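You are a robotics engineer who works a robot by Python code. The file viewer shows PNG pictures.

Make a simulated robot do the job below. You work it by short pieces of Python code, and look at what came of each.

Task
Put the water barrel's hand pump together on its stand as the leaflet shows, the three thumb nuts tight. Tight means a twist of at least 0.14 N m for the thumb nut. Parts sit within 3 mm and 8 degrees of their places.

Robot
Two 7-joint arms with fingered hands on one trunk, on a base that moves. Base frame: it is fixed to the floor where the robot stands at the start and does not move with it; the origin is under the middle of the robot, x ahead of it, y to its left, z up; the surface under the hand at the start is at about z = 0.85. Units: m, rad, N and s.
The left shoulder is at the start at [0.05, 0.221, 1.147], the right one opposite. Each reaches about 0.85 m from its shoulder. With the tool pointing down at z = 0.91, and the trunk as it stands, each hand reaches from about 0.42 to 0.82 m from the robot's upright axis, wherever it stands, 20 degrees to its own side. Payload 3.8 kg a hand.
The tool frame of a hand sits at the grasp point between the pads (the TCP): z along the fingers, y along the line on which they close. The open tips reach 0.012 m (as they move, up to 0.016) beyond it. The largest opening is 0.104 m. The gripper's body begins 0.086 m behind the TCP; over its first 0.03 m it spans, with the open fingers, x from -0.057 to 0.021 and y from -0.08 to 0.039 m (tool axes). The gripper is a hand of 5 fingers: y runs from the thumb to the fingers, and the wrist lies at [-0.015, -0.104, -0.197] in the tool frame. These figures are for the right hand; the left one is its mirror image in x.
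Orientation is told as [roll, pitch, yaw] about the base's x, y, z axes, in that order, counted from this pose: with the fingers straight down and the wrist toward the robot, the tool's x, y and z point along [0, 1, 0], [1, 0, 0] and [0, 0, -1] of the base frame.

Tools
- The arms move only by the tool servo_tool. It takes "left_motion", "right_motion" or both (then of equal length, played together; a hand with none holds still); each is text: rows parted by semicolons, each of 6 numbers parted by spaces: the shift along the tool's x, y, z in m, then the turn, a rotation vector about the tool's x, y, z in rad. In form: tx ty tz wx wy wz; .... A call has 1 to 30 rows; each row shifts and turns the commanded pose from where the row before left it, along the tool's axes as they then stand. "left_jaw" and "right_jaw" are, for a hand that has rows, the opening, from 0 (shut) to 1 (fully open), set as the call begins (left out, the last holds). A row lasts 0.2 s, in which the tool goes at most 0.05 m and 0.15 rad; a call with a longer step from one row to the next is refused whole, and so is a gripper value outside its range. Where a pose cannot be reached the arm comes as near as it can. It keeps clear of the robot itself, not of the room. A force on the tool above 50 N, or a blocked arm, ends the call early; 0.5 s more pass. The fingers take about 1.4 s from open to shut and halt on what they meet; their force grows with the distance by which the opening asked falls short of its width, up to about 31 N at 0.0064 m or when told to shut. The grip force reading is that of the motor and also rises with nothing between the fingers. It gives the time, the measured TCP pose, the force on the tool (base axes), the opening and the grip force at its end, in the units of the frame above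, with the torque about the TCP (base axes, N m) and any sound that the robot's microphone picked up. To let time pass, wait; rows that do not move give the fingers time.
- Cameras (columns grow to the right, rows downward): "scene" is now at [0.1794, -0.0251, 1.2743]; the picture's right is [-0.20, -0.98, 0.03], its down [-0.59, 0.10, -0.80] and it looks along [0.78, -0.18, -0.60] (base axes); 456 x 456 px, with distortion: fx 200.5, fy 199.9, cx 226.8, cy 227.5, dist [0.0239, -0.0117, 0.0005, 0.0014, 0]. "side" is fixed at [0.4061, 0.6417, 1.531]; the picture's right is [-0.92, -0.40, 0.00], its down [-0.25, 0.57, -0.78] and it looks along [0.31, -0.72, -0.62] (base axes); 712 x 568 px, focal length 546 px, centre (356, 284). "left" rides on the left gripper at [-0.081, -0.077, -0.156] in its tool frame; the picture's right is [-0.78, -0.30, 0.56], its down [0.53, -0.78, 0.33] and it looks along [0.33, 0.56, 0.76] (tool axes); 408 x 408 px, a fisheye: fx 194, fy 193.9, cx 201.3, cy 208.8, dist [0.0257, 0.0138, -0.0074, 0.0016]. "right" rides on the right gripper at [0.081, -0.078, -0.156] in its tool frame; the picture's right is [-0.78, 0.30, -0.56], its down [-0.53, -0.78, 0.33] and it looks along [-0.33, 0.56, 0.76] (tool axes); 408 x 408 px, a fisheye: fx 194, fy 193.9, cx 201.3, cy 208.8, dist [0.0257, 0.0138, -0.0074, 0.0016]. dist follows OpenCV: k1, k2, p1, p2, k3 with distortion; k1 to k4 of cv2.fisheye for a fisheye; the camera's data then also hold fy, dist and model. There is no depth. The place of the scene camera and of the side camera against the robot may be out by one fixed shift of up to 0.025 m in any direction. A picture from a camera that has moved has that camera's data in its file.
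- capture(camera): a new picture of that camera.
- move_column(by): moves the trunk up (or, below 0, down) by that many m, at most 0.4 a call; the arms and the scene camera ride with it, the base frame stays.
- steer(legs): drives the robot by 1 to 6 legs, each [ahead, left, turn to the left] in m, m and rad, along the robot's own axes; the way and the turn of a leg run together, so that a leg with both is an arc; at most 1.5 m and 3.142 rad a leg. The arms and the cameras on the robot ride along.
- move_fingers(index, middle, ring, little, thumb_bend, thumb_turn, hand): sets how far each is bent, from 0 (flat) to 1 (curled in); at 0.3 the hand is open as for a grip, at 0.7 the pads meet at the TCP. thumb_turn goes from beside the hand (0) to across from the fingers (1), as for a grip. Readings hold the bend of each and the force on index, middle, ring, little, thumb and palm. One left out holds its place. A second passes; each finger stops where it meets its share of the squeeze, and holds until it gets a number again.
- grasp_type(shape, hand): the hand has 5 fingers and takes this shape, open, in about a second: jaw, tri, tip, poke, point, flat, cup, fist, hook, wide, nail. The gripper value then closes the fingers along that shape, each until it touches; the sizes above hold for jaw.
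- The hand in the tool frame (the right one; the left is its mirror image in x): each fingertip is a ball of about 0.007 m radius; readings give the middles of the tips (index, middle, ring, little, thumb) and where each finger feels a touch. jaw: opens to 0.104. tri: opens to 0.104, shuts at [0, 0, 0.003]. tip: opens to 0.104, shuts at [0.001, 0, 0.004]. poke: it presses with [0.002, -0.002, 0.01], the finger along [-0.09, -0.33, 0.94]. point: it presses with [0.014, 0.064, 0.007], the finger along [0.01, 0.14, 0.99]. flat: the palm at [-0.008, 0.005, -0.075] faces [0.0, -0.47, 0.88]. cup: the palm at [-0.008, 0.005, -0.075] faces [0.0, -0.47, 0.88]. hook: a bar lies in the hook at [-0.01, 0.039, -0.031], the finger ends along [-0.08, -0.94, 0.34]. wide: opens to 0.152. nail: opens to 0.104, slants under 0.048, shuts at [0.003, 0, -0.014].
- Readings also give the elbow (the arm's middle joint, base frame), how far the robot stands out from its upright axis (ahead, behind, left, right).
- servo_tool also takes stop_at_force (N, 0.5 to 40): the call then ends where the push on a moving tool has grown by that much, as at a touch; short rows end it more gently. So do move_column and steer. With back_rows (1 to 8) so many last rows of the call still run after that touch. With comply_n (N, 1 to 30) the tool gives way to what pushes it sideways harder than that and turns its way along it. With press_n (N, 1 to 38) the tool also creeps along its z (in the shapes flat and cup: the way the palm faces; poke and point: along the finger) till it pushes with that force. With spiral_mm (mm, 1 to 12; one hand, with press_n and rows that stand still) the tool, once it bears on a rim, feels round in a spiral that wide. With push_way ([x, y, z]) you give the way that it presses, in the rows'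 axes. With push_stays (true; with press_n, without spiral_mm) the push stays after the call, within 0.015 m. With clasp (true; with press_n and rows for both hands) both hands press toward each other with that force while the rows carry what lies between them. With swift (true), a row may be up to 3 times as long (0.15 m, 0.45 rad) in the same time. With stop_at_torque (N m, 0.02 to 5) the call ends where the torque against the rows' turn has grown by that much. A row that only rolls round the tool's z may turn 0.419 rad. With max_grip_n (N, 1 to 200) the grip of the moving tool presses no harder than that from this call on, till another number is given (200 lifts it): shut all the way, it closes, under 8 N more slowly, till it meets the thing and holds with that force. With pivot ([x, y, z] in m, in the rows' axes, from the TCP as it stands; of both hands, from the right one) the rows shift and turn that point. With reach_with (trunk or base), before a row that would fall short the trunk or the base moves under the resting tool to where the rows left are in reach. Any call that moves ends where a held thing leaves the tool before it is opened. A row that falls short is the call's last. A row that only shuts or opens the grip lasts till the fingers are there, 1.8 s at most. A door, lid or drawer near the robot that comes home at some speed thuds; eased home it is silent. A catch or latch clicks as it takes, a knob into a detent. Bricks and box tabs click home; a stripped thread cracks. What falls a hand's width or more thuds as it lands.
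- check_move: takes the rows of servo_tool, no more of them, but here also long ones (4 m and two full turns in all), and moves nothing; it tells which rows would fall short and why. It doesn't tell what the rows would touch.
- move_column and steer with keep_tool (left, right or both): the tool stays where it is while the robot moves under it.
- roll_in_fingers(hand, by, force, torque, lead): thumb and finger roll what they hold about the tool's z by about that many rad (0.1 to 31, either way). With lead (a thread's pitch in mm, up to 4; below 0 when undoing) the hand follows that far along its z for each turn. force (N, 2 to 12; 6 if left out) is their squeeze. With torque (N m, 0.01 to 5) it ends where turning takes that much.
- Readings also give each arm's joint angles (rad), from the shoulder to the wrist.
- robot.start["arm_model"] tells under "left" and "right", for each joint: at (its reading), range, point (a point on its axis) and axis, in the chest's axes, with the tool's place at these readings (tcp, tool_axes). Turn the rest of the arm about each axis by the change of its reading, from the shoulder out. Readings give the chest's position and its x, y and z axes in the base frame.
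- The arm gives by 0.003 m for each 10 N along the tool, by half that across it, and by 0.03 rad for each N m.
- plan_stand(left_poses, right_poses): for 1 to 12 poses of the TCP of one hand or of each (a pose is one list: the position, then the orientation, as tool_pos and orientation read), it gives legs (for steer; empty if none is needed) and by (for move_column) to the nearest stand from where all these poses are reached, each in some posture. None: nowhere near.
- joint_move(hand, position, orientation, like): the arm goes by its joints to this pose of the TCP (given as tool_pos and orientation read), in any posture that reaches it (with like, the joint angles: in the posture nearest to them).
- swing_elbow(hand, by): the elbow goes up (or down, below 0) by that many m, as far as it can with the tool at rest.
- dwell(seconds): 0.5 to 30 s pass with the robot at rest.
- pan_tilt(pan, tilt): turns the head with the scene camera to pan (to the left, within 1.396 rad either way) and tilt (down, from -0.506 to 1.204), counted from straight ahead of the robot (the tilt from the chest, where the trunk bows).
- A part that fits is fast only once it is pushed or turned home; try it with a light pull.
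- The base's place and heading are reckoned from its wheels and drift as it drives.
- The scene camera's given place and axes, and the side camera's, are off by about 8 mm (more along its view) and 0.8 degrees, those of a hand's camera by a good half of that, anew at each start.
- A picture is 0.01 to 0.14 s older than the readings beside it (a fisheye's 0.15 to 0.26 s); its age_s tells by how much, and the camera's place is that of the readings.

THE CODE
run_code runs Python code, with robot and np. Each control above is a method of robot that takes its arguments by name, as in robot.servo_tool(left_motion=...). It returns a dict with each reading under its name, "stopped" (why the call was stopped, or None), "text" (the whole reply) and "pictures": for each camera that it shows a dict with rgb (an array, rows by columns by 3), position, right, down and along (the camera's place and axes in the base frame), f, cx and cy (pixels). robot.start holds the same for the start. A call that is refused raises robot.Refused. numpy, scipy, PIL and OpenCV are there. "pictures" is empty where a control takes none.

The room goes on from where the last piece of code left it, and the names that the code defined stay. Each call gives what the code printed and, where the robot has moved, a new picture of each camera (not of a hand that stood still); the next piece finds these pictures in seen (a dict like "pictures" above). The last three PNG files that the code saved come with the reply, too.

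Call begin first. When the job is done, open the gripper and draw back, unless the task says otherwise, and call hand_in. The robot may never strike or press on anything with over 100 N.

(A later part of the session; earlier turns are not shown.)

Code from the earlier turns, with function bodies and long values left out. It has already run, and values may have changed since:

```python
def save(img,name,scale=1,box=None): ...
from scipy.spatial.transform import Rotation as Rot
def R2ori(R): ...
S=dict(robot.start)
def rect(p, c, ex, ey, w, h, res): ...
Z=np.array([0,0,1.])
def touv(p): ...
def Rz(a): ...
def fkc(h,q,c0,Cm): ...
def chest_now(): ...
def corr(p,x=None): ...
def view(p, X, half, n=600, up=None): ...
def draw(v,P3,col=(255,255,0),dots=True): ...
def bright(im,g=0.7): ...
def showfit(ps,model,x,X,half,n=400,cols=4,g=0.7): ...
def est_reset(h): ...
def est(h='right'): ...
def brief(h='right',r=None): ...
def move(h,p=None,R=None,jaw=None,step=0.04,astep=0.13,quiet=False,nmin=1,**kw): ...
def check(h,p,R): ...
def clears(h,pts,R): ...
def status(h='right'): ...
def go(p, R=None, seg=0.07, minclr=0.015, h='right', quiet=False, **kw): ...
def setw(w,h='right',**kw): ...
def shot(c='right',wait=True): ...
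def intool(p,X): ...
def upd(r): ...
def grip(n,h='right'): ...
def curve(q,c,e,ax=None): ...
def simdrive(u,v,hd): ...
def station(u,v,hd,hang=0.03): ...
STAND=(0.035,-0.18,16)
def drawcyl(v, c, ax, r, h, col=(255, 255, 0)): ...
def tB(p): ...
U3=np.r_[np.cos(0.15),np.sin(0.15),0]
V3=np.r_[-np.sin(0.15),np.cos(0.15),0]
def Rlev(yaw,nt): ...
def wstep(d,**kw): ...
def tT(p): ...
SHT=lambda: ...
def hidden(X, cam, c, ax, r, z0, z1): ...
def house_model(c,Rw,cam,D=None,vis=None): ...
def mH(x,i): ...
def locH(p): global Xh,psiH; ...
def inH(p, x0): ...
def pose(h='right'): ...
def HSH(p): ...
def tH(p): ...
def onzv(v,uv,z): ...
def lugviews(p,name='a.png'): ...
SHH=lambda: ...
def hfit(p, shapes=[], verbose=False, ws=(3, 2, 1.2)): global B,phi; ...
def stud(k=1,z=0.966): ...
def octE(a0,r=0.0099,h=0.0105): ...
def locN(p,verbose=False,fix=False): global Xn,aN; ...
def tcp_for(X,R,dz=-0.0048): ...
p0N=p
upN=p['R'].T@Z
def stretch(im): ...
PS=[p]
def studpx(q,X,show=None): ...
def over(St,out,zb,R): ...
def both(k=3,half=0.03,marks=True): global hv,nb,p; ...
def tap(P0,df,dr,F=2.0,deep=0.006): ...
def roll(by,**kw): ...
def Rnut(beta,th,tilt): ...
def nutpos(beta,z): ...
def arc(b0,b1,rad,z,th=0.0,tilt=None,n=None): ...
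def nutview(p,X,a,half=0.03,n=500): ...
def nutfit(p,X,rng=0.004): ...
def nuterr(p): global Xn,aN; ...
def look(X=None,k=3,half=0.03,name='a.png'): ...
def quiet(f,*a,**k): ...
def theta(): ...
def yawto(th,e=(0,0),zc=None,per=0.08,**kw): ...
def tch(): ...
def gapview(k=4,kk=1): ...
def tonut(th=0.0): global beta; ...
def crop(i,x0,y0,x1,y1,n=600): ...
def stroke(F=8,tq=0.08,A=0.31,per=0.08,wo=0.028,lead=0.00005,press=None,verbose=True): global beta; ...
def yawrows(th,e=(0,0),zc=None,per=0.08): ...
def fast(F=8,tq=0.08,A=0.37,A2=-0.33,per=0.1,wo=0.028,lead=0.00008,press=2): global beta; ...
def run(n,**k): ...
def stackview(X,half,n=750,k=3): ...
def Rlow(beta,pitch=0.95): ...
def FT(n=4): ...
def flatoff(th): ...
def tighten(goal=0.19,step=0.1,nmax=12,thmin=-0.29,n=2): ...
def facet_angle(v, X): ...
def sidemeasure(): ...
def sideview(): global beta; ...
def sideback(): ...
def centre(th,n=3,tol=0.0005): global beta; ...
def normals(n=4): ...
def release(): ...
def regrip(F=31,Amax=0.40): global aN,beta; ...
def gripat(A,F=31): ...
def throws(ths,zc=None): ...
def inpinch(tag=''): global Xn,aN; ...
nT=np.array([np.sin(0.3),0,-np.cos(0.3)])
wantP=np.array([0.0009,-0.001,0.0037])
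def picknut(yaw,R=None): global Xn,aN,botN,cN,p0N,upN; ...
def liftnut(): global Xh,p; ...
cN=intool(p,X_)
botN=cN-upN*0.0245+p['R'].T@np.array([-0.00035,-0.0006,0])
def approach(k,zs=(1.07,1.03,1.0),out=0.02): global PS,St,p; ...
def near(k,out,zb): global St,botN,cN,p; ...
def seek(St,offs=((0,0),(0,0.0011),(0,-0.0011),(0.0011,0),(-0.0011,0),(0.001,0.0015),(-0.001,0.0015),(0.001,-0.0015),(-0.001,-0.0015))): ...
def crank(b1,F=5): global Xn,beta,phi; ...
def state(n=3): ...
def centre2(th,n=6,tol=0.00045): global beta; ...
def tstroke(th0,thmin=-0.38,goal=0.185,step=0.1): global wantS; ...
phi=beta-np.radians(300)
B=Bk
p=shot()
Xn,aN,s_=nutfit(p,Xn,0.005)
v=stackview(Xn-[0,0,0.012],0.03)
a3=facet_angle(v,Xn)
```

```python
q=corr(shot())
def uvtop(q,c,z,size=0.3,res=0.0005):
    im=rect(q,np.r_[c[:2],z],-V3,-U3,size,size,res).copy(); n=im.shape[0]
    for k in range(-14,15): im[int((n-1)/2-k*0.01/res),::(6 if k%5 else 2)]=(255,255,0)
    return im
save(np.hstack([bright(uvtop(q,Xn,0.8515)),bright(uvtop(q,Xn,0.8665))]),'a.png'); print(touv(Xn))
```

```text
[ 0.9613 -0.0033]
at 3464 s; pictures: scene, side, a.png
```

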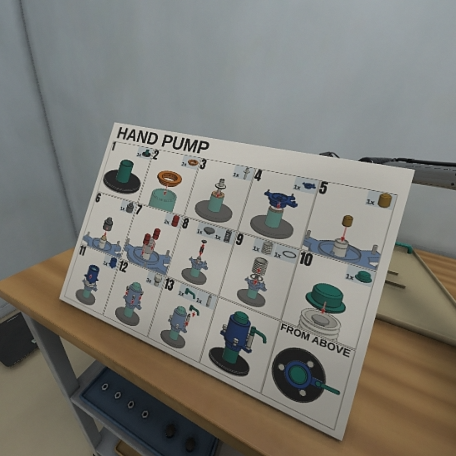

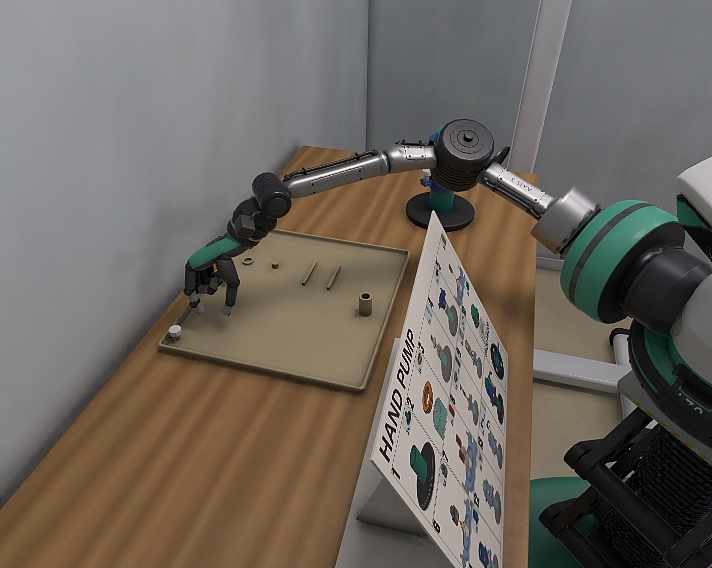

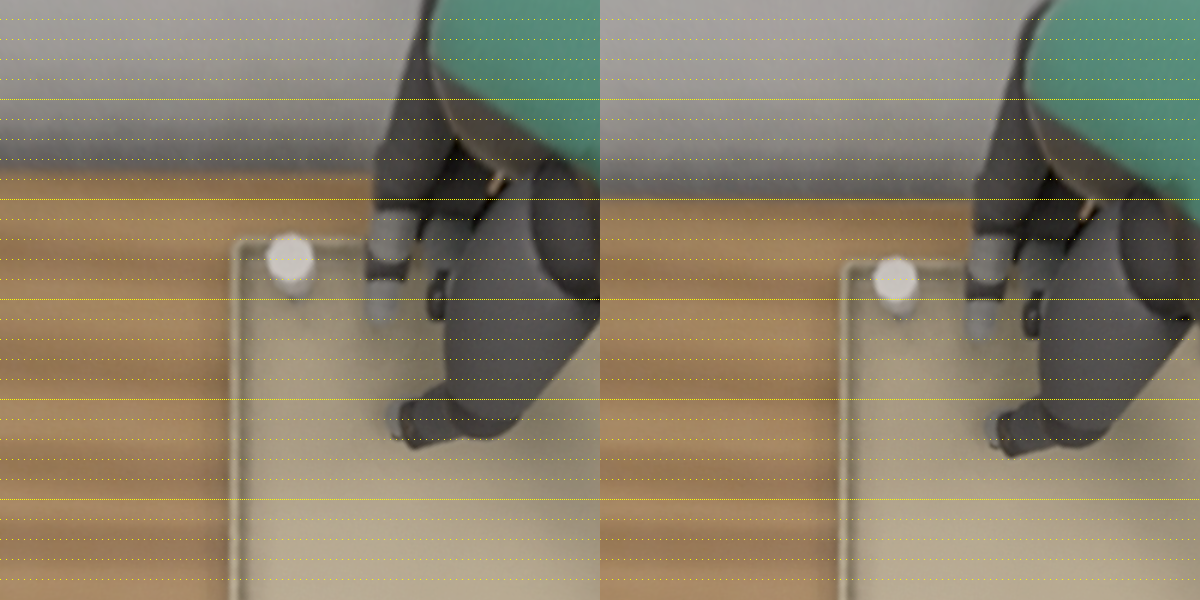

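```python
_go=go
def picknut(yaw,R=None,wo=0.03):
    global Xn,aN,cN,upN,botN,p0N
    R_=Rlev(yaw,nT) if R is None else R
    quiet(setw,wo)
    go(Xn+[0,0,0.022]-R_@wantP,R_,minclr=-0.025,stop_at_force=2.5)
    print(check('right',Xn+[0,0,-0.0048]-R_@wantP,R_))
    for dz in (0.012,0.003,-0.0048):
        p=shot(); Xn,aN,s_=nutfit(p,Xn,0.003); print(Xn,'%.2f %.1f'%(aN,s_))
        if s_<3: raise RuntimeError('not seen')
        r=move('right',Xn+[0,0,dz]-R_@wantP,R_,step=0.004,quiet=True,stop_at_force=1.5)
        if r['stopped']: print('touch',S.get('right_touch')); break
    quiet(setw,0.026)
    for i in range(3):
        p=shot(); Xn,aN,s_=nutfit(p,Xn,0.003); e=Xn+[0,0,-0.0048]-(p['tcp']+p['R']@wantP); print('err',np.round(e*1e3,1),S['right_finger forces'])
        if np.hypot(*e[:2])<0.0006 and abs(e[2])<0.0008: break
        quiet(wstep,[e*0.4]*2,stop_at_force=1.5)
    p0N=p; cN=intool(p,Xn); upN=p['R'].T@Z; status()
    save(np.hstack([nutview(p,Xn,aN,0.035,600),bright(view(shot('side',False),Xn,0.05,600)['rgb'])]),'a.png')
Xn[2]=0.881; wantP=np.array([0.0007,-0.0005,0.0037]); picknut(0.41)
```

```text
at [0.9521 0.1382 0.9075] [0.302 0.002 0.407] clr ('wall', 19, -0.019) q [-0.899, 2.363, 0.791, 0.45, 2.363, -0.913, 0.141]
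every row is in reach
[0.9494 0.1396 0.881 ] 0.40 5.7
[0.9505 0.1398 0.881 ] 0.35 5.8
[0.9505 0.1399 0.881 ] 0.43 6.2
err [0.3 0.1 0.2] [0.1, 0.0, 0.0, 0.0, 0.0, 0.1]
right q [-0.911, 2.321, 0.78, 0.546, 2.342, -0.829, 0.159] elbow uv [ 0.566 -0.21 ] z 1.067 clr ('wall', 19, -0.018) chest z 1.0263
at 3474 s; pictures: scene, right, side, a.png
```

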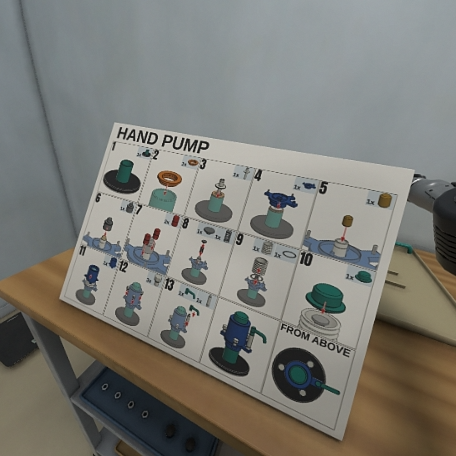

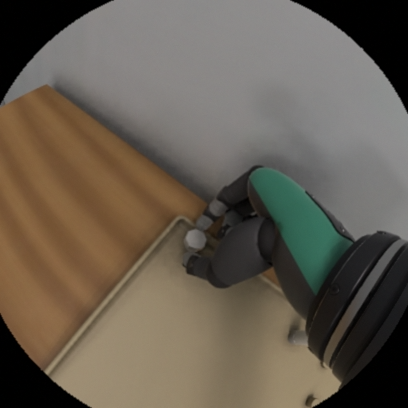

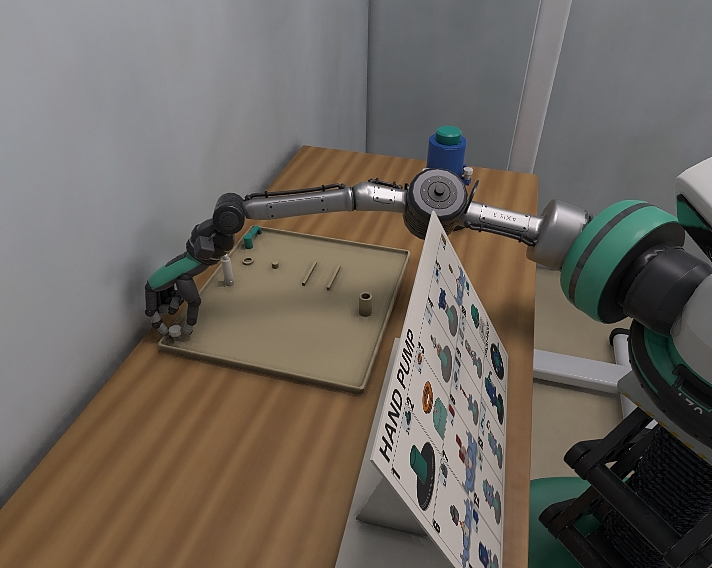

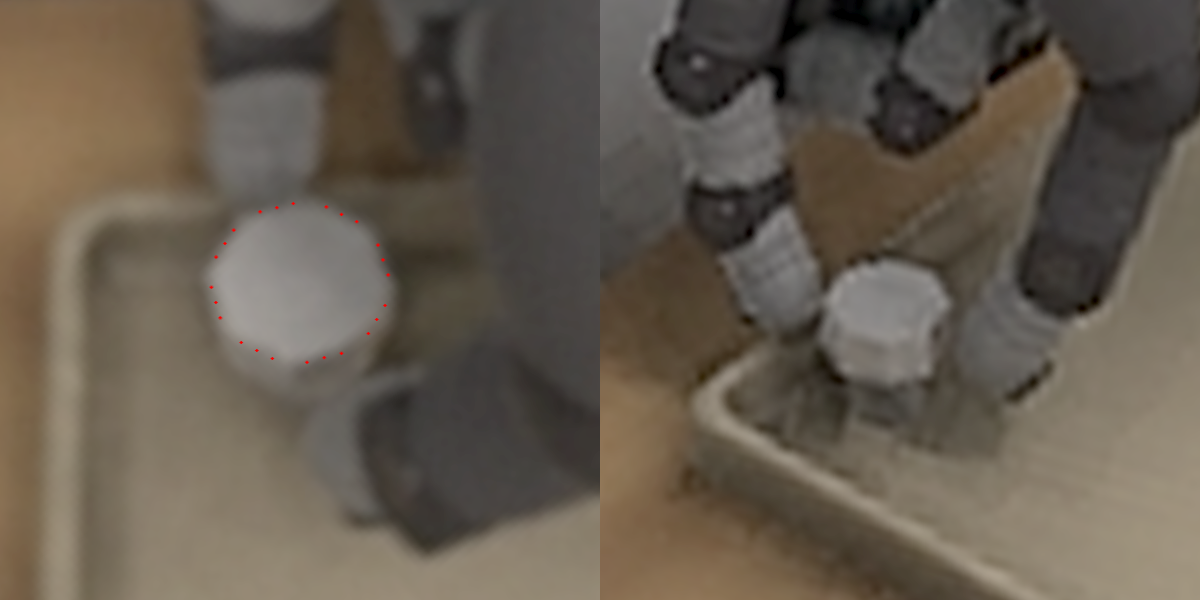

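```python
def allclr():
    c=clears('right',*fkc('right',S['right_joint angles'],*chest_now())); print({k:(int(v.argmin()),round(float(v.min()),3)) for k,v in c.items()})
allclr()
grip(5); grip(7)
wstep([[0,0,0.004]]*3+[[-0.004,-0.002,0.006]]*4); upd(robot.dwell(seconds=0.5)); brief(); print(S.get('right_touch')); allclr()
p=shot(); Xh=p['tcp']+p['R']@cN
v=view(p,Xh-[0,0,0.008],0.025,600); v['rgb']=bright(v['rgb']); drawcyl(v,Xh-[0,0,0.013],Z,0.006,0.012)
for e in octE(aN): draw(v,curve(v,Xh,e,Z)[0],(255,0,0))
save(np.hstack([v['rgb'],bright(view(shot('side',False),Xh,0.04,600)['rgb'])]),'a.png')
X_,a_,s_=nutfit(p,Xh,0.002); print('top in tool',intool(p,X_),'was',cN,s_)
```

```text
{'board': (6, 0.044), 'table': (16, 0.112), 'wall': (19, -0.018), 'pole': (2, 0.555), 'pump': (6, 0.217), 'riser': (16, 0.072), 'core': (6, 0.228), 'holder': (9, 0.121)}
grip w 0.0174 [2.8, 0.0, 0.1, 0.0, 2.8, 0.0] F [1.2, -0.9, 0.8] touch [[0.0017, 0.011, 0.0048], None, None, None, [0.0015, -0.0117, 0.0024]] tips [[0.0008, 0.0146, 0.0039], [-0.0079, -0.0038, -0.0532], [0.0, -0.0173, 0.0028]]
grip w 0.0174 [2.7, 0.1, 0.0, 0.0, 2.9, 0.0] F [0.1, -0.2, 0.8] touch [[0.0009, 0.0092, 0.005], None, None, None, [0.0014, -0.0111, 0.003]] tips [[0.0008, 0.0146, 0.0039], [-0.0079, -0.0038, -0.0532], [0.0, -0.0173, 0.0028]]
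right t=3479 pos [0.9358 0.13   0.9145] ori [ 0.297 -0.004  0.413] F [1.4, -1.0, 0.0] T [-0.02, 0.01, -0.01] w 0.0174 grip 3.1 ff [2.7, 0.1, 0.0, 0.1, 2.8, 0.0]
[[0.001, 0.0086, 0.0047], None, None, None, [0.0012, -0.0113, 0.0027]]
{'board': (6, 0.069), 'table': (1, 0.126), 'wall': (19, -0.002), 'pole': (6, 0.53), 'pump': (6, 0.201), 'riser': (16, 0.102), 'core': (6, 0.201), 'holder': (9, 0.154)}
top in tool [ 0.0027 -0.0013 -0.001 ] was [ 0.0021 -0.0001 -0.0011] 5.044792242670635
at 3479 s; pictures: scene, right, side, a.png
```

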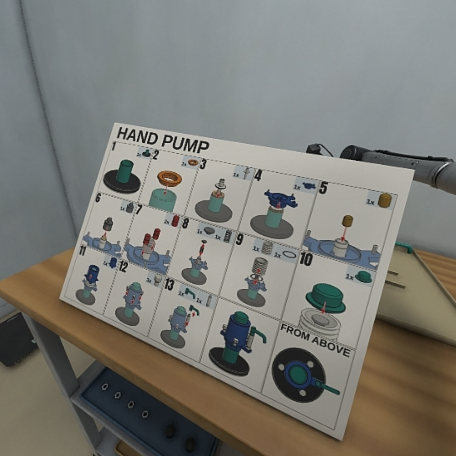

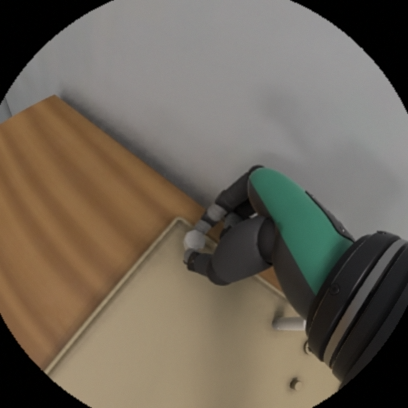

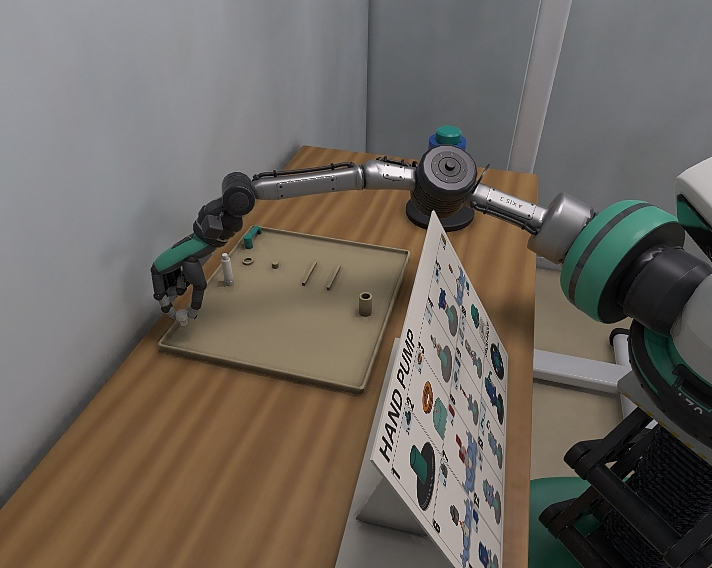

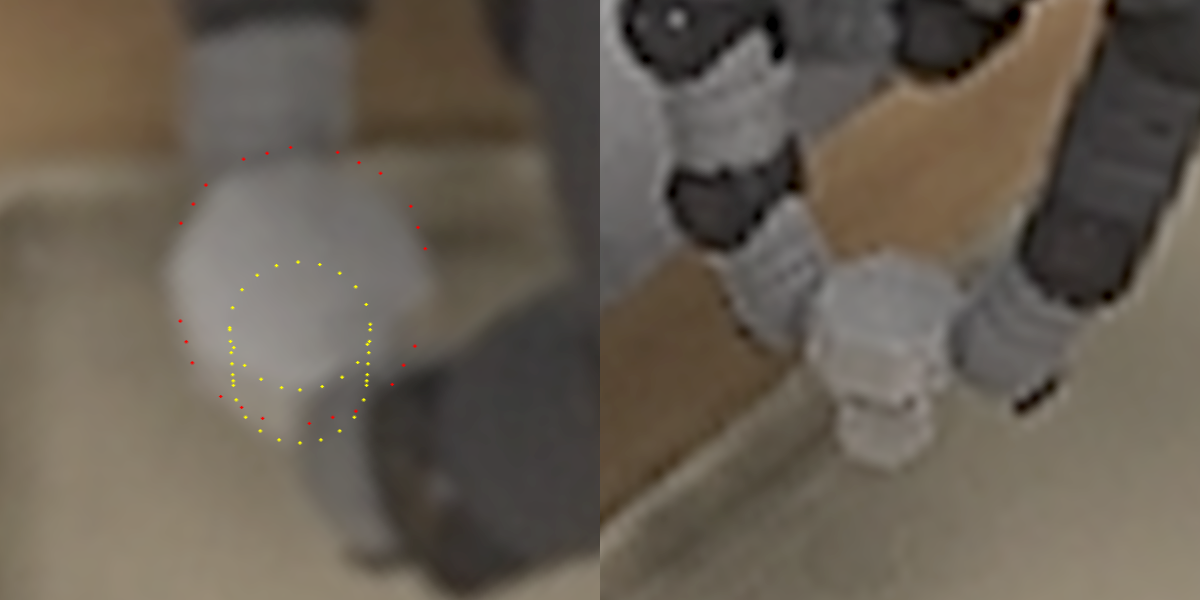

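```python
import inspect
grip(7); p=shot(); save(bright(view(p,p['tcp'],0.04,600)['rgb']),'a.png')
```

```text
grip w 0.0174 [2.6, 0.0, 0.0, 0.0, 2.7, 0.1] F [0.4, -0.2, 0.3] touch [[0.0012, 0.0085, 0.0052], None, None, None, [0.0007, -0.012, 0.0032]] tips [[0.0008, 0.0146, 0.0039], [-0.0079, -0.0038, -0.0532], [0.0, -0.0173, 0.0028]]
at 3481 s; pictures: scene, side, a.png
```

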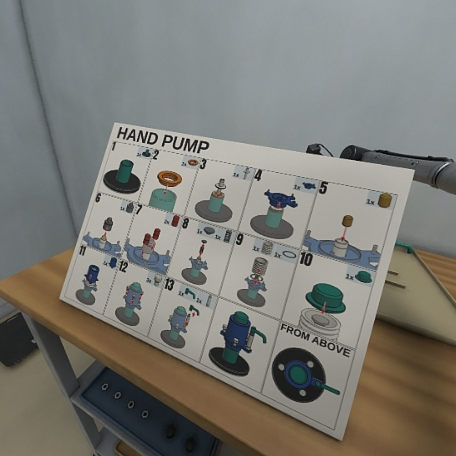

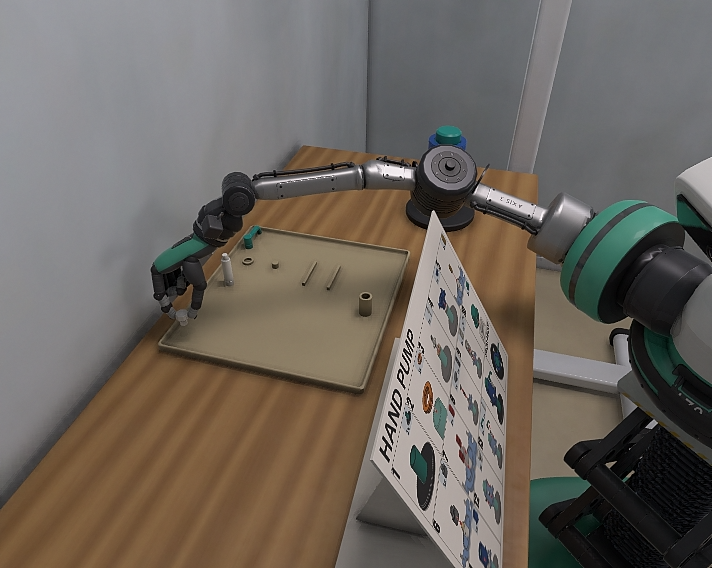

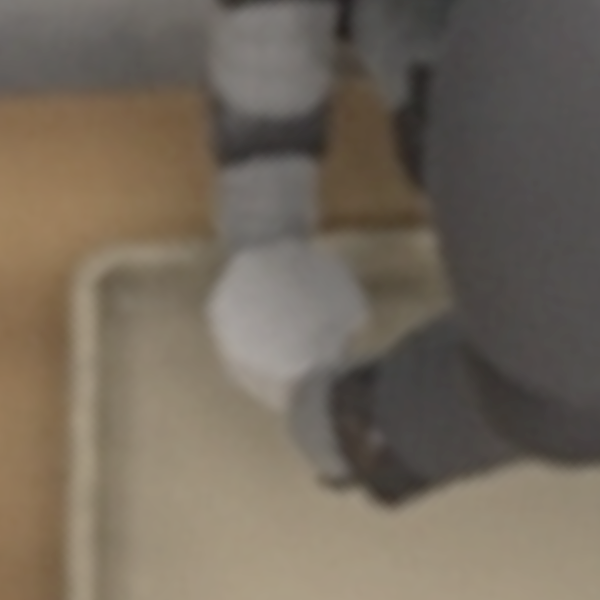

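```python
p=shot(); X_,a_,s_=nutfit(p,p['tcp']+p['R']@np.array([0.0027,-0.0013,-0.001]),0.003); cN=intool(p,X_); botN=cN-upN*0.0245; print(cN,botN,s_)
go([0.88,0.11,0.98],minclr=-0.025); allclr(); print(tch())
go([0.80,0.08,1.09],minclr=0.0); allclr(); print(tch())
go([0.79,0.06,1.125],minclr=0.01); allclr(); print(tch(),S['right_finger forces'])
print(simdrive(*STAND))
```

```text
[ 0.0027 -0.0013 -0.001 ] [-0.0045 -0.0014  0.0224] 5.232555437015161
at [0.8805 0.1096 0.9818] [0.296 0.002 0.415] clr ('wall', 19, 0.028) q [-0.278, 2.154, 0.489, 1.119, 2.054, -0.92, 0.503]
{'board': (10, 0.103), 'table': (0, 0.13), 'wall': (19, 0.056), 'pole': (6, 0.465), 'pump': (6, 0.179), 'riser': (16, 0.179), 'core': (6, 0.157), 'holder': (10, 0.213)}
[[1.0, 8.9, 5.3], [0.7, -10.7, 3.0]]
at [0.7987 0.0801 1.0894] [0.296 0.    0.412] clr ('wall', 19, 0.098) q [0.129, 2.121, 0.431, 1.361, 1.937, -1.173, 0.677]
{'board': (11, 0.121), 'table': (0, 0.131), 'wall': (19, 0.141), 'pole': (6, 0.41), 'pump': (6, 0.176), 'riser': (16, 0.306), 'core': (6, 0.139), 'holder': (10, 0.289)}
[[1.7, 10.0, 4.7], [1.2, -11.4, 2.5]]
at [0.7903 0.0595 1.1243] [0.297 0.001 0.413] clr ('table', 0, 0.131) q [0.197, 2.128, 0.447, 1.328, 1.955, -1.265, 0.644]
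{'board': (11, 0.143), 'table': (0, 0.131), 'wall': (19, 0.154), 'pole': (6, 0.402), 'pump': (6, 0.179), 'riser': (16, 0.341), 'core': (6, 0.139), 'holder': (6, 0.306)}
[[0.8, 9.0, 4.6], [0.5, -10.9, 3.5]] [3.0, 0.1, 0.0, 0.0, 3.1, 0.1]
(('core', 6, 0.106), array([ 0.7754, -0.3641,  1.124 ]), np.float64(0.14619441924791907))
at 3486 s; pictures: scene, right, side
```

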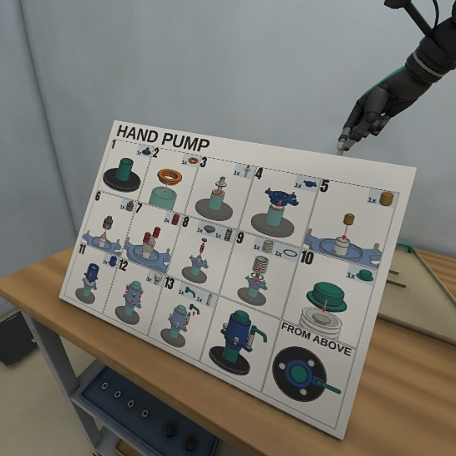

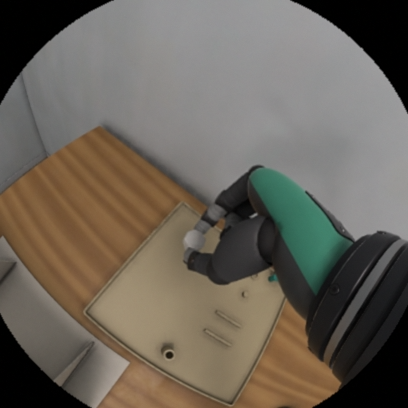

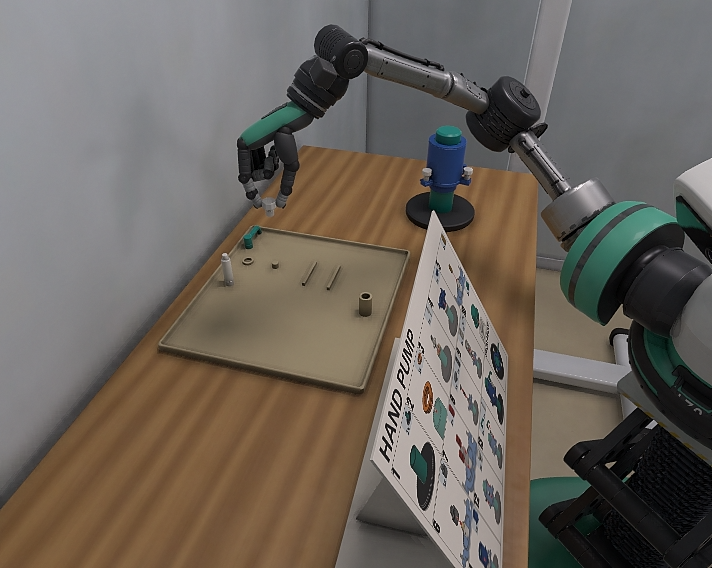

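```python
status()
r=upd(robot.swing_elbow(hand='right',by=0.1)); est_reset('right'); status(); print(tch())
station(*STAND); print(tch(),S['right_finger forces']); brief()
```

```text
right q [0.197, 2.128, 0.447, 1.328, 1.955, -1.265, 0.644] elbow uv [ 0.483 -0.354] z 1.172 clr ('table', 0, 0.131) chest z 1.0231
right q [0.286, 2.546, -0.134, 1.33, 2.621, -0.974, 0.367] elbow uv [ 0.422 -0.31 ] z 1.252 clr ('table', 0, 0.133) chest z 1.0254
[[1.4, 8.5, 5.6], [1.4, -11.3, 2.4]]
sim ('table', 0, 0.133) tcp ends [ 0.775  -0.3624  1.124 ] nearest pump 0.147
base [ 0.0312 -0.1822] 16.0371851906254 None [0.606, 0.382, 0.68, 0.557]
right q [0.288, 2.543, -0.131, 1.332, 2.618, -0.97, 0.368] elbow uv [ 0.27  -0.517] z 1.251 clr ('core', 16, 0.157) chest z 1.0248
[[0.5, 8.6, 5.3], [1.6, -11.1, 2.6]] [2.9, 0.0, 0.0, 0.0, 2.9, 0.0]
right t=3490 pos [ 0.7766 -0.3639  1.1237] ori [ 0.301  0.    -0.096] F [0.6, -0.6, 0.1] T [0.0, -0.02, 0.03] w 0.0166 grip 3.3 ff [2.9, 0.0, 0.0, 0.0, 2.9, 0.0]
at 3490 s; pictures: scene, right, left, side
```

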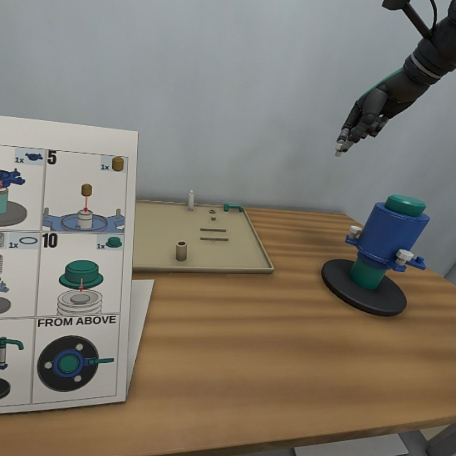

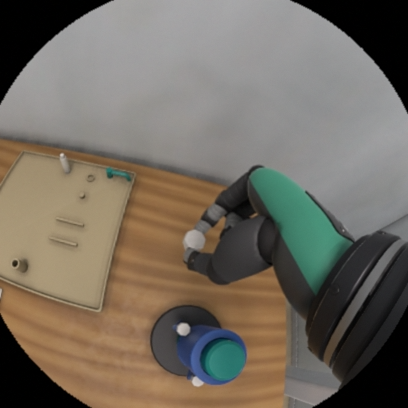

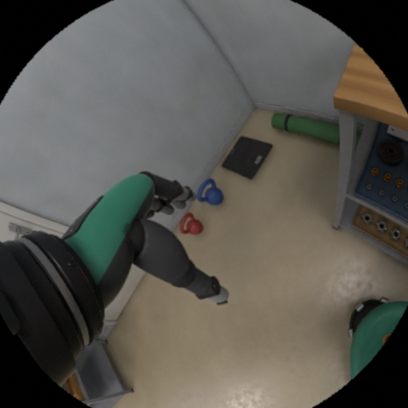

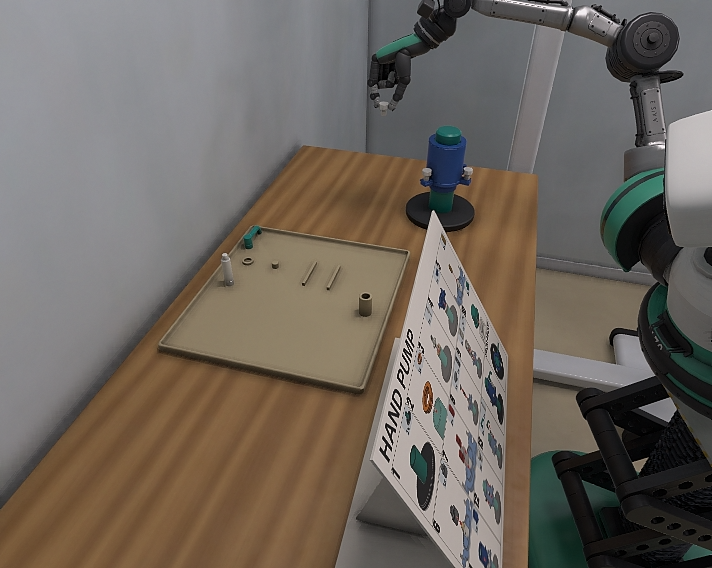

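```python
B0=B.copy(); phi0=phi
p=shot(); m,x=hfit(p,verbose=True,ws=(5,3,2,1.2)); print(B,np.degrees(phi))
save(showfit([p],m,x,B+[0,0,0.03],0.09,700),'a.png')
beta=(phi0+np.radians(60))%(2*np.pi); RS=Rnut(beta,0,0.3); outS=Rz(beta)@[1.,0,0]; print(np.degrees(beta),R2ori(RS))
T1=np.r_[(stud(0)+outS*0.02)[:2],1.125]; print(T1,check('right',T1,RS))
```

```text
fit [ 0.6605 -0.4499 -2.1279] n 41 med 0.24
[ 0.6605 -0.4499  0.9508] -121.92072648608442
297.63210371495524 [0.3    0.     0.4823]
[ 0.6938 -0.5128  1.125 ] every row is in reach
at 3490 s; pictures: scene, side, a.png
```

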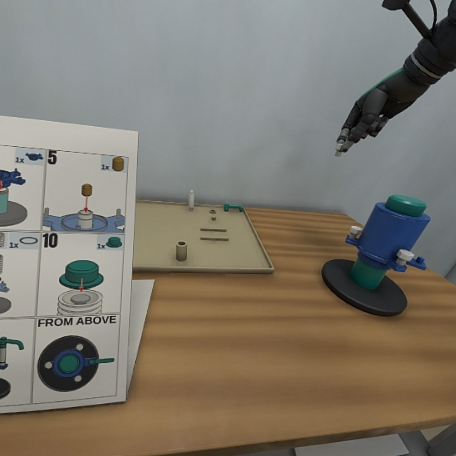

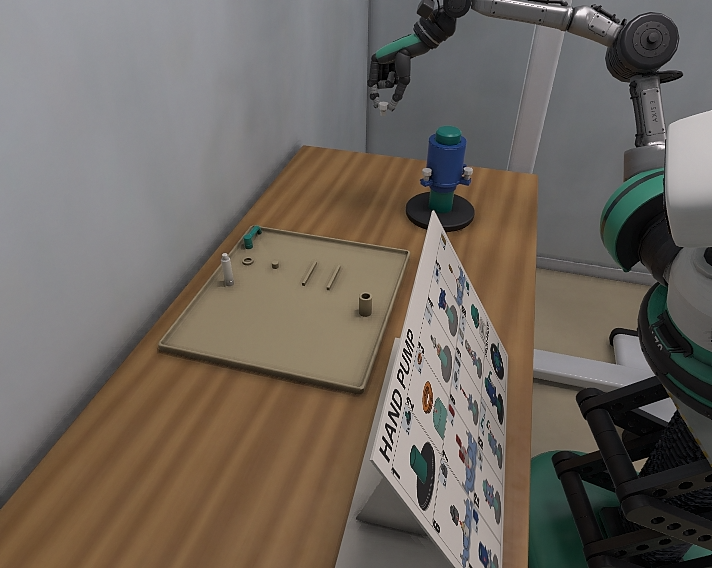

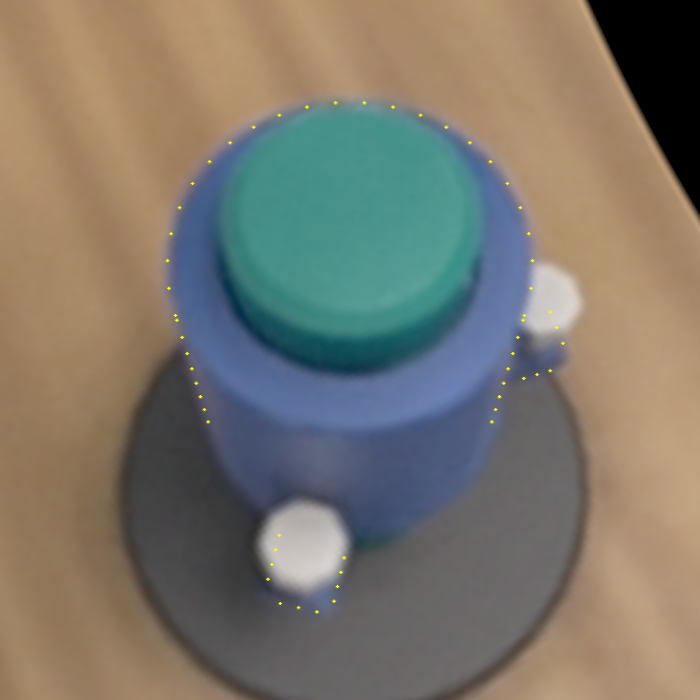

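```python
go(T1,RS); allclr(); print(tch(),S['right_finger forces'])
p=shot(); m,x=hfit(p,verbose=True); print(B,np.degrees(phi)); save(showfit([p],m,x,B+[0,0,0.03],0.09,700),'a.png')
```

```text
at [ 0.6914 -0.5138  1.1251] [ 0.302 -0.005  0.484] clr ('pole', 15, 0.089) q [0.56, 2.054, 0.017, 1.025, 2.417, -1.583, -0.342]
{'board': (0, 0.324), 'table': (0, 0.192), 'wall': (19, 0.335), 'pole': (15, 0.089), 'pump': (6, 0.251), 'riser': (16, 0.677), 'core': (16, 0.182), 'holder': (0, 0.471)}
[[0.7, 9.6, 4.9], [1.3, -11.0, 3.4]] [2.9, 0.1, 0.0, 0.0, 3.0, 0.0]
fit [ 0.6616 -0.4501 -2.1519] n 45 med 0.13
[ 0.6616 -0.4501  0.9508] -123.29342917268019
at 3494 s; pictures: scene, right, side, a.png
```

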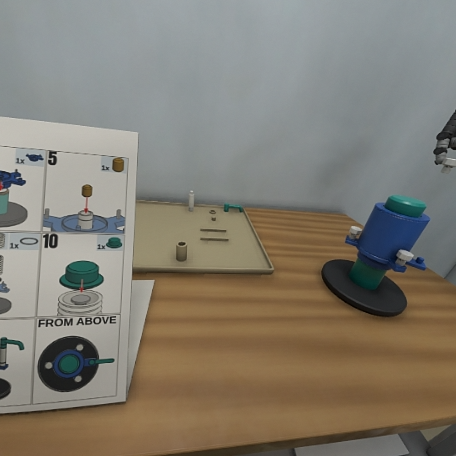

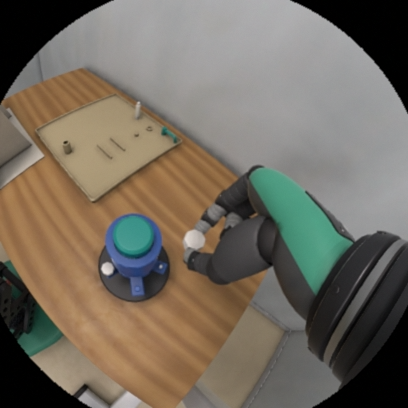

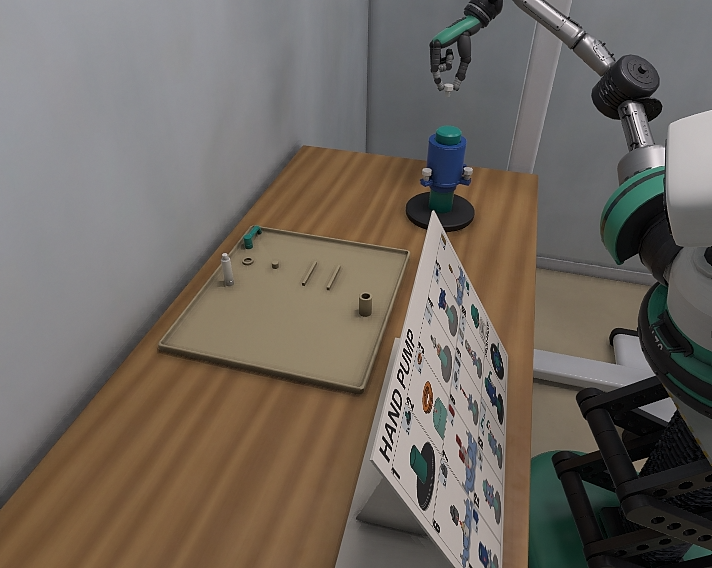

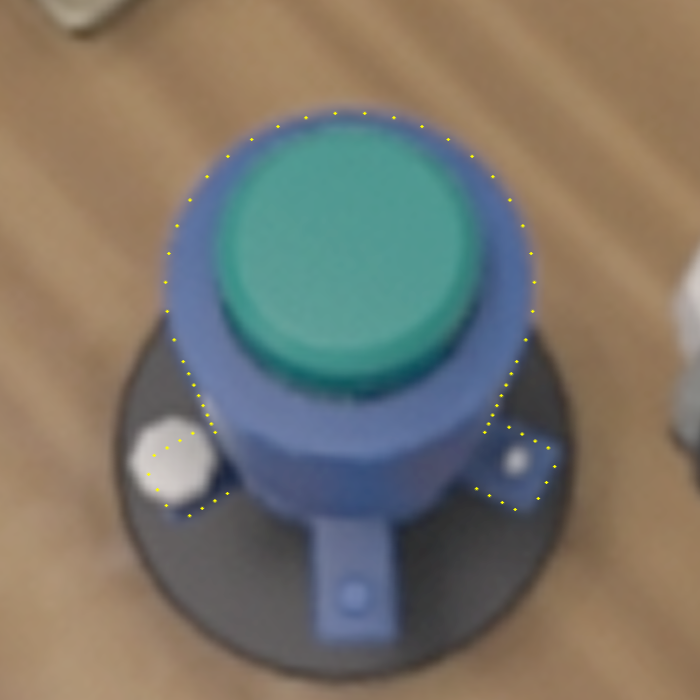

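```python
status()
r=upd(robot.swing_elbow(hand='right',by=0.08)); est_reset('right'); status(); allclr()
beta=(phi+np.radians(60))%(2*np.pi); RS=Rnut(beta,0,0.3); outS=Rz(beta)@[1.,0,0]
approach(0); allclr(); print(tch())
```

```text
right q [0.557, 2.056, 0.019, 1.021, 2.419, -1.585, -0.342] elbow uv [ 0.258 -0.615] z 1.153 clr ('pole', 15, 0.089) chest z 1.0248
right q [0.492, 2.293, -0.326, 1.019, 2.841, -1.482, -0.527] elbow uv [ 0.246 -0.583] z 1.2 clr ('pole', 15, 0.088) chest z 1.0243
{'board': (0, 0.325), 'table': (0, 0.193), 'wall': (19, 0.337), 'pole': (15, 0.088), 'pump': (16, 0.255), 'riser': (16, 0.679), 'core': (16, 0.183), 'holder': (0, 0.473)}
at [ 0.6933 -0.5141  1.1253] [ 0.301 -0.003  0.465] clr ('pole', 15, 0.088) q [0.485, 2.29, -0.323, 1.012, 2.834, -1.473, -0.515]
[ 0.6598 -0.4502  0.9508] -123.4 [ 0.6827 -0.496   0.966 ] [ 0.683  -0.4959  0.9645]
[ 0.6596 -0.4511  0.9508] -122.7 [ 0.6831 -0.4966  0.966 ] [ 0.6825 -0.497   0.9645]
[ 0.6603 -0.4512  0.9508] -123.1 [ 0.6834 -0.4969  0.966 ] [ 0.6832 -0.4968  0.9645]
right q [0.97, 2.019, -0.578, 1.377, 2.417, -1.279, -0.386] elbow uv [ 0.219 -0.639] z 1.116 clr ('core', 16, 0.082) chest z 1.0237
{'board': (0, 0.324), 'table': (0, 0.192), 'wall': (19, 0.333), 'pole': (12, 0.088), 'pump': (16, 0.136), 'riser': (17, 0.623), 'core': (16, 0.082), 'holder': (0, 0.471)}
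[[0.0, 8.7, 4.1], [1.4, -11.0, 2.8]]
at 3504 s; pictures: scene, right, side, a.png
```

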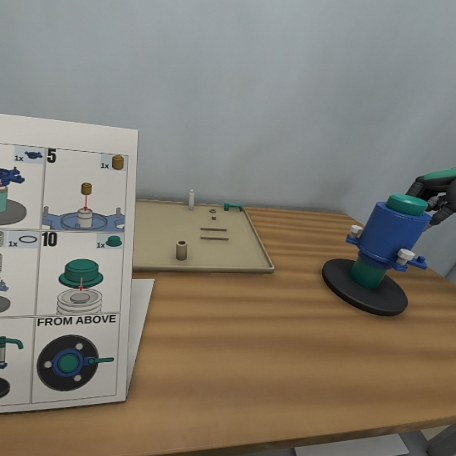

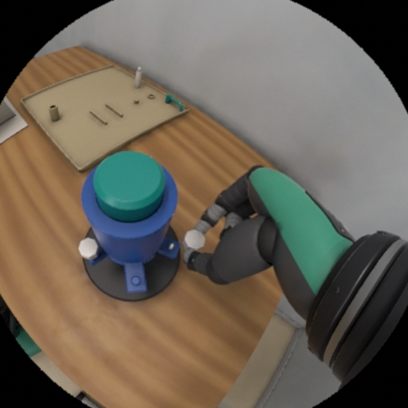

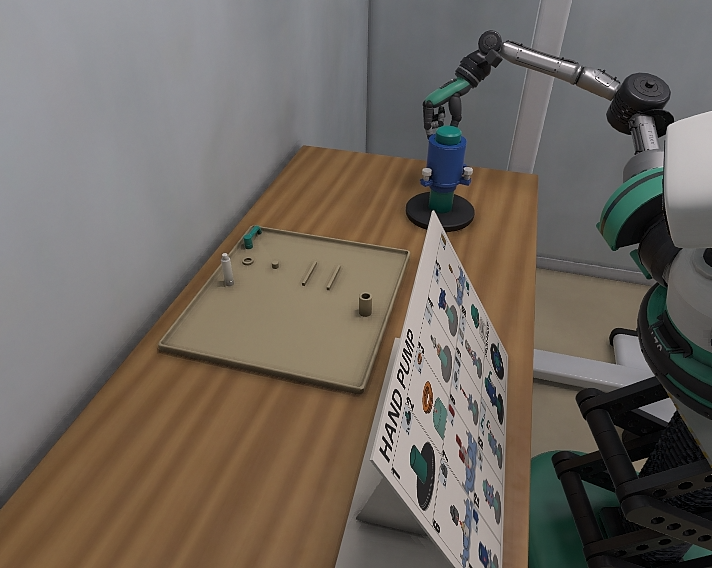

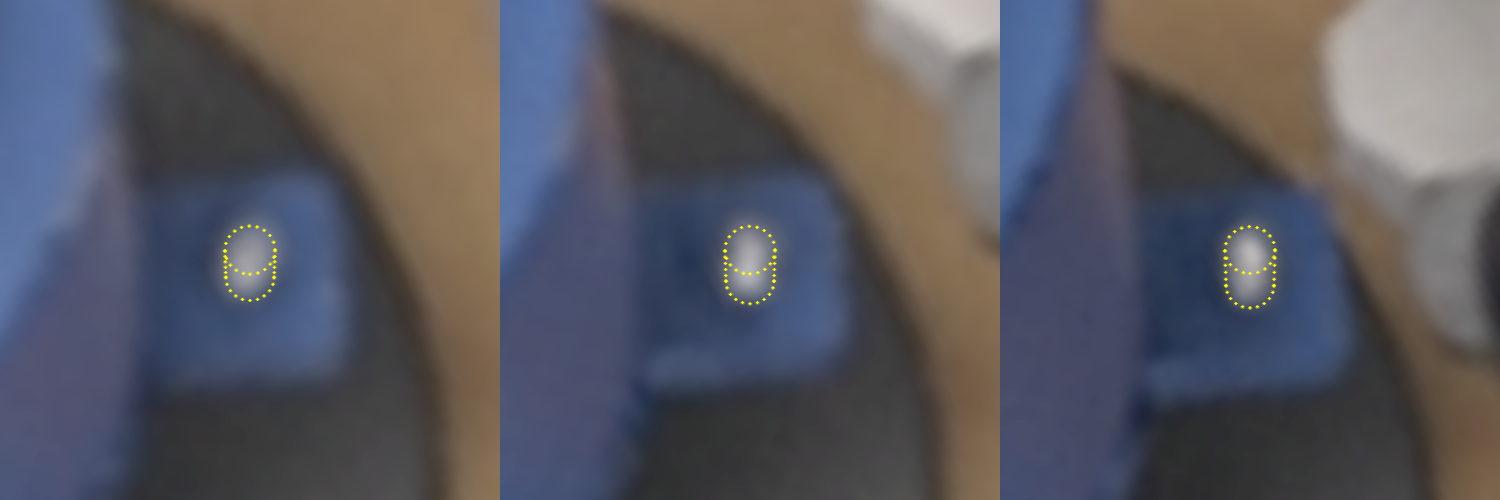

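```python
St=near(0,0.011,0.969); print(np.degrees(np.arccos((est()[1]@upN)[2])))
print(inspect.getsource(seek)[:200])
```

```text
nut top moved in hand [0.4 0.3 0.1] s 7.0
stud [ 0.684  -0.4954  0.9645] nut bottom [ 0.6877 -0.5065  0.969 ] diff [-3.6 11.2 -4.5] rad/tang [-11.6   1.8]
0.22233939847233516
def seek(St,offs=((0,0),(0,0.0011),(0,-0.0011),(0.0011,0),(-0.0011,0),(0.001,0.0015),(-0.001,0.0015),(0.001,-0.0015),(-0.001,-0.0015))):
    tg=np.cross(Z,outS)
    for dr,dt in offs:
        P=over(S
at 3506 s; pictures: scene, right, side, a.png
```

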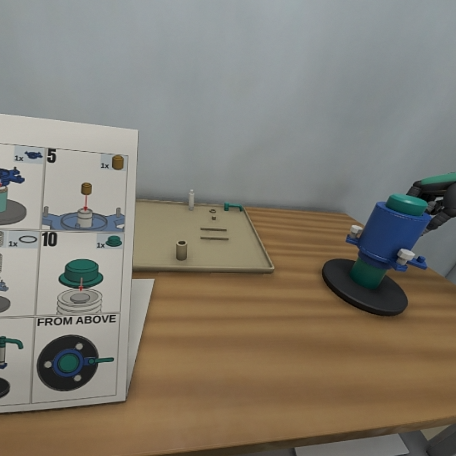

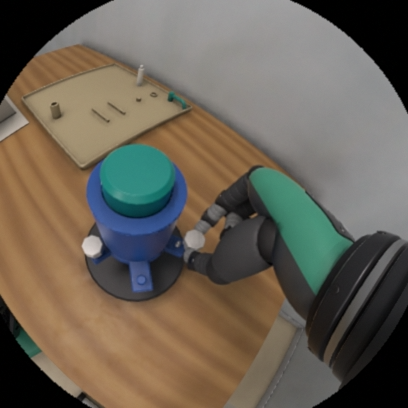

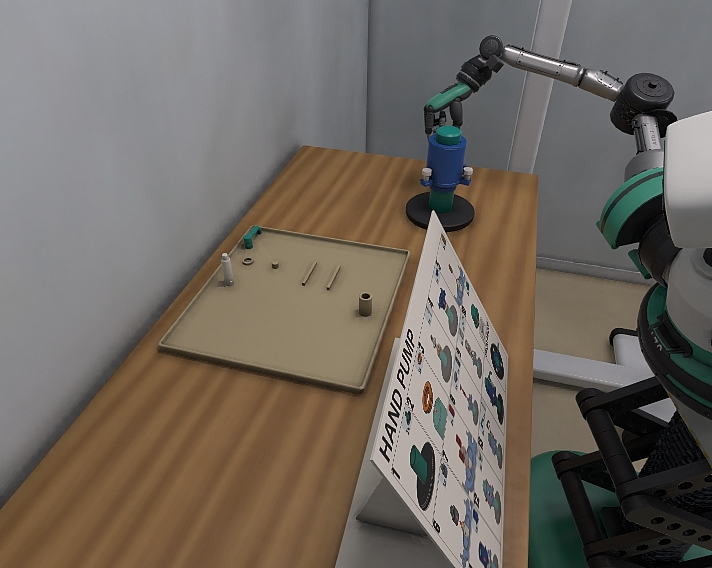

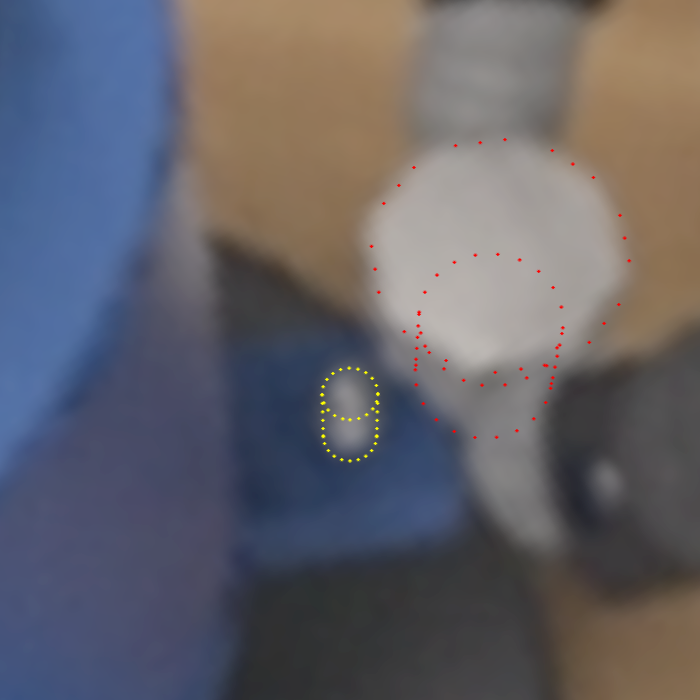

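```python
St=0.6*St+0.4*PS[-1][1]; cN=cN+np.array([0.0002,0.00015,0]); botN=cN-upN*0.0245
res=seek(St,offs=((0,0),(0,0.0011),(0,-0.0011))); print(res)
p=shot(); save(bright(view(p,St+[0,0,0.01],0.03,700)['rgb']),'a.png')
```

```text
try 0.0 0.0 -> bottom r/t 1.3 -0.6 z 0.9596 [0.16, -0.73, 1.39] True ff 2.2 [[2.1, 8.8, 4.2], [1.9, -11.2, 2.8]]
on
at 3511 s; pictures: scene, right, side, a.png
```

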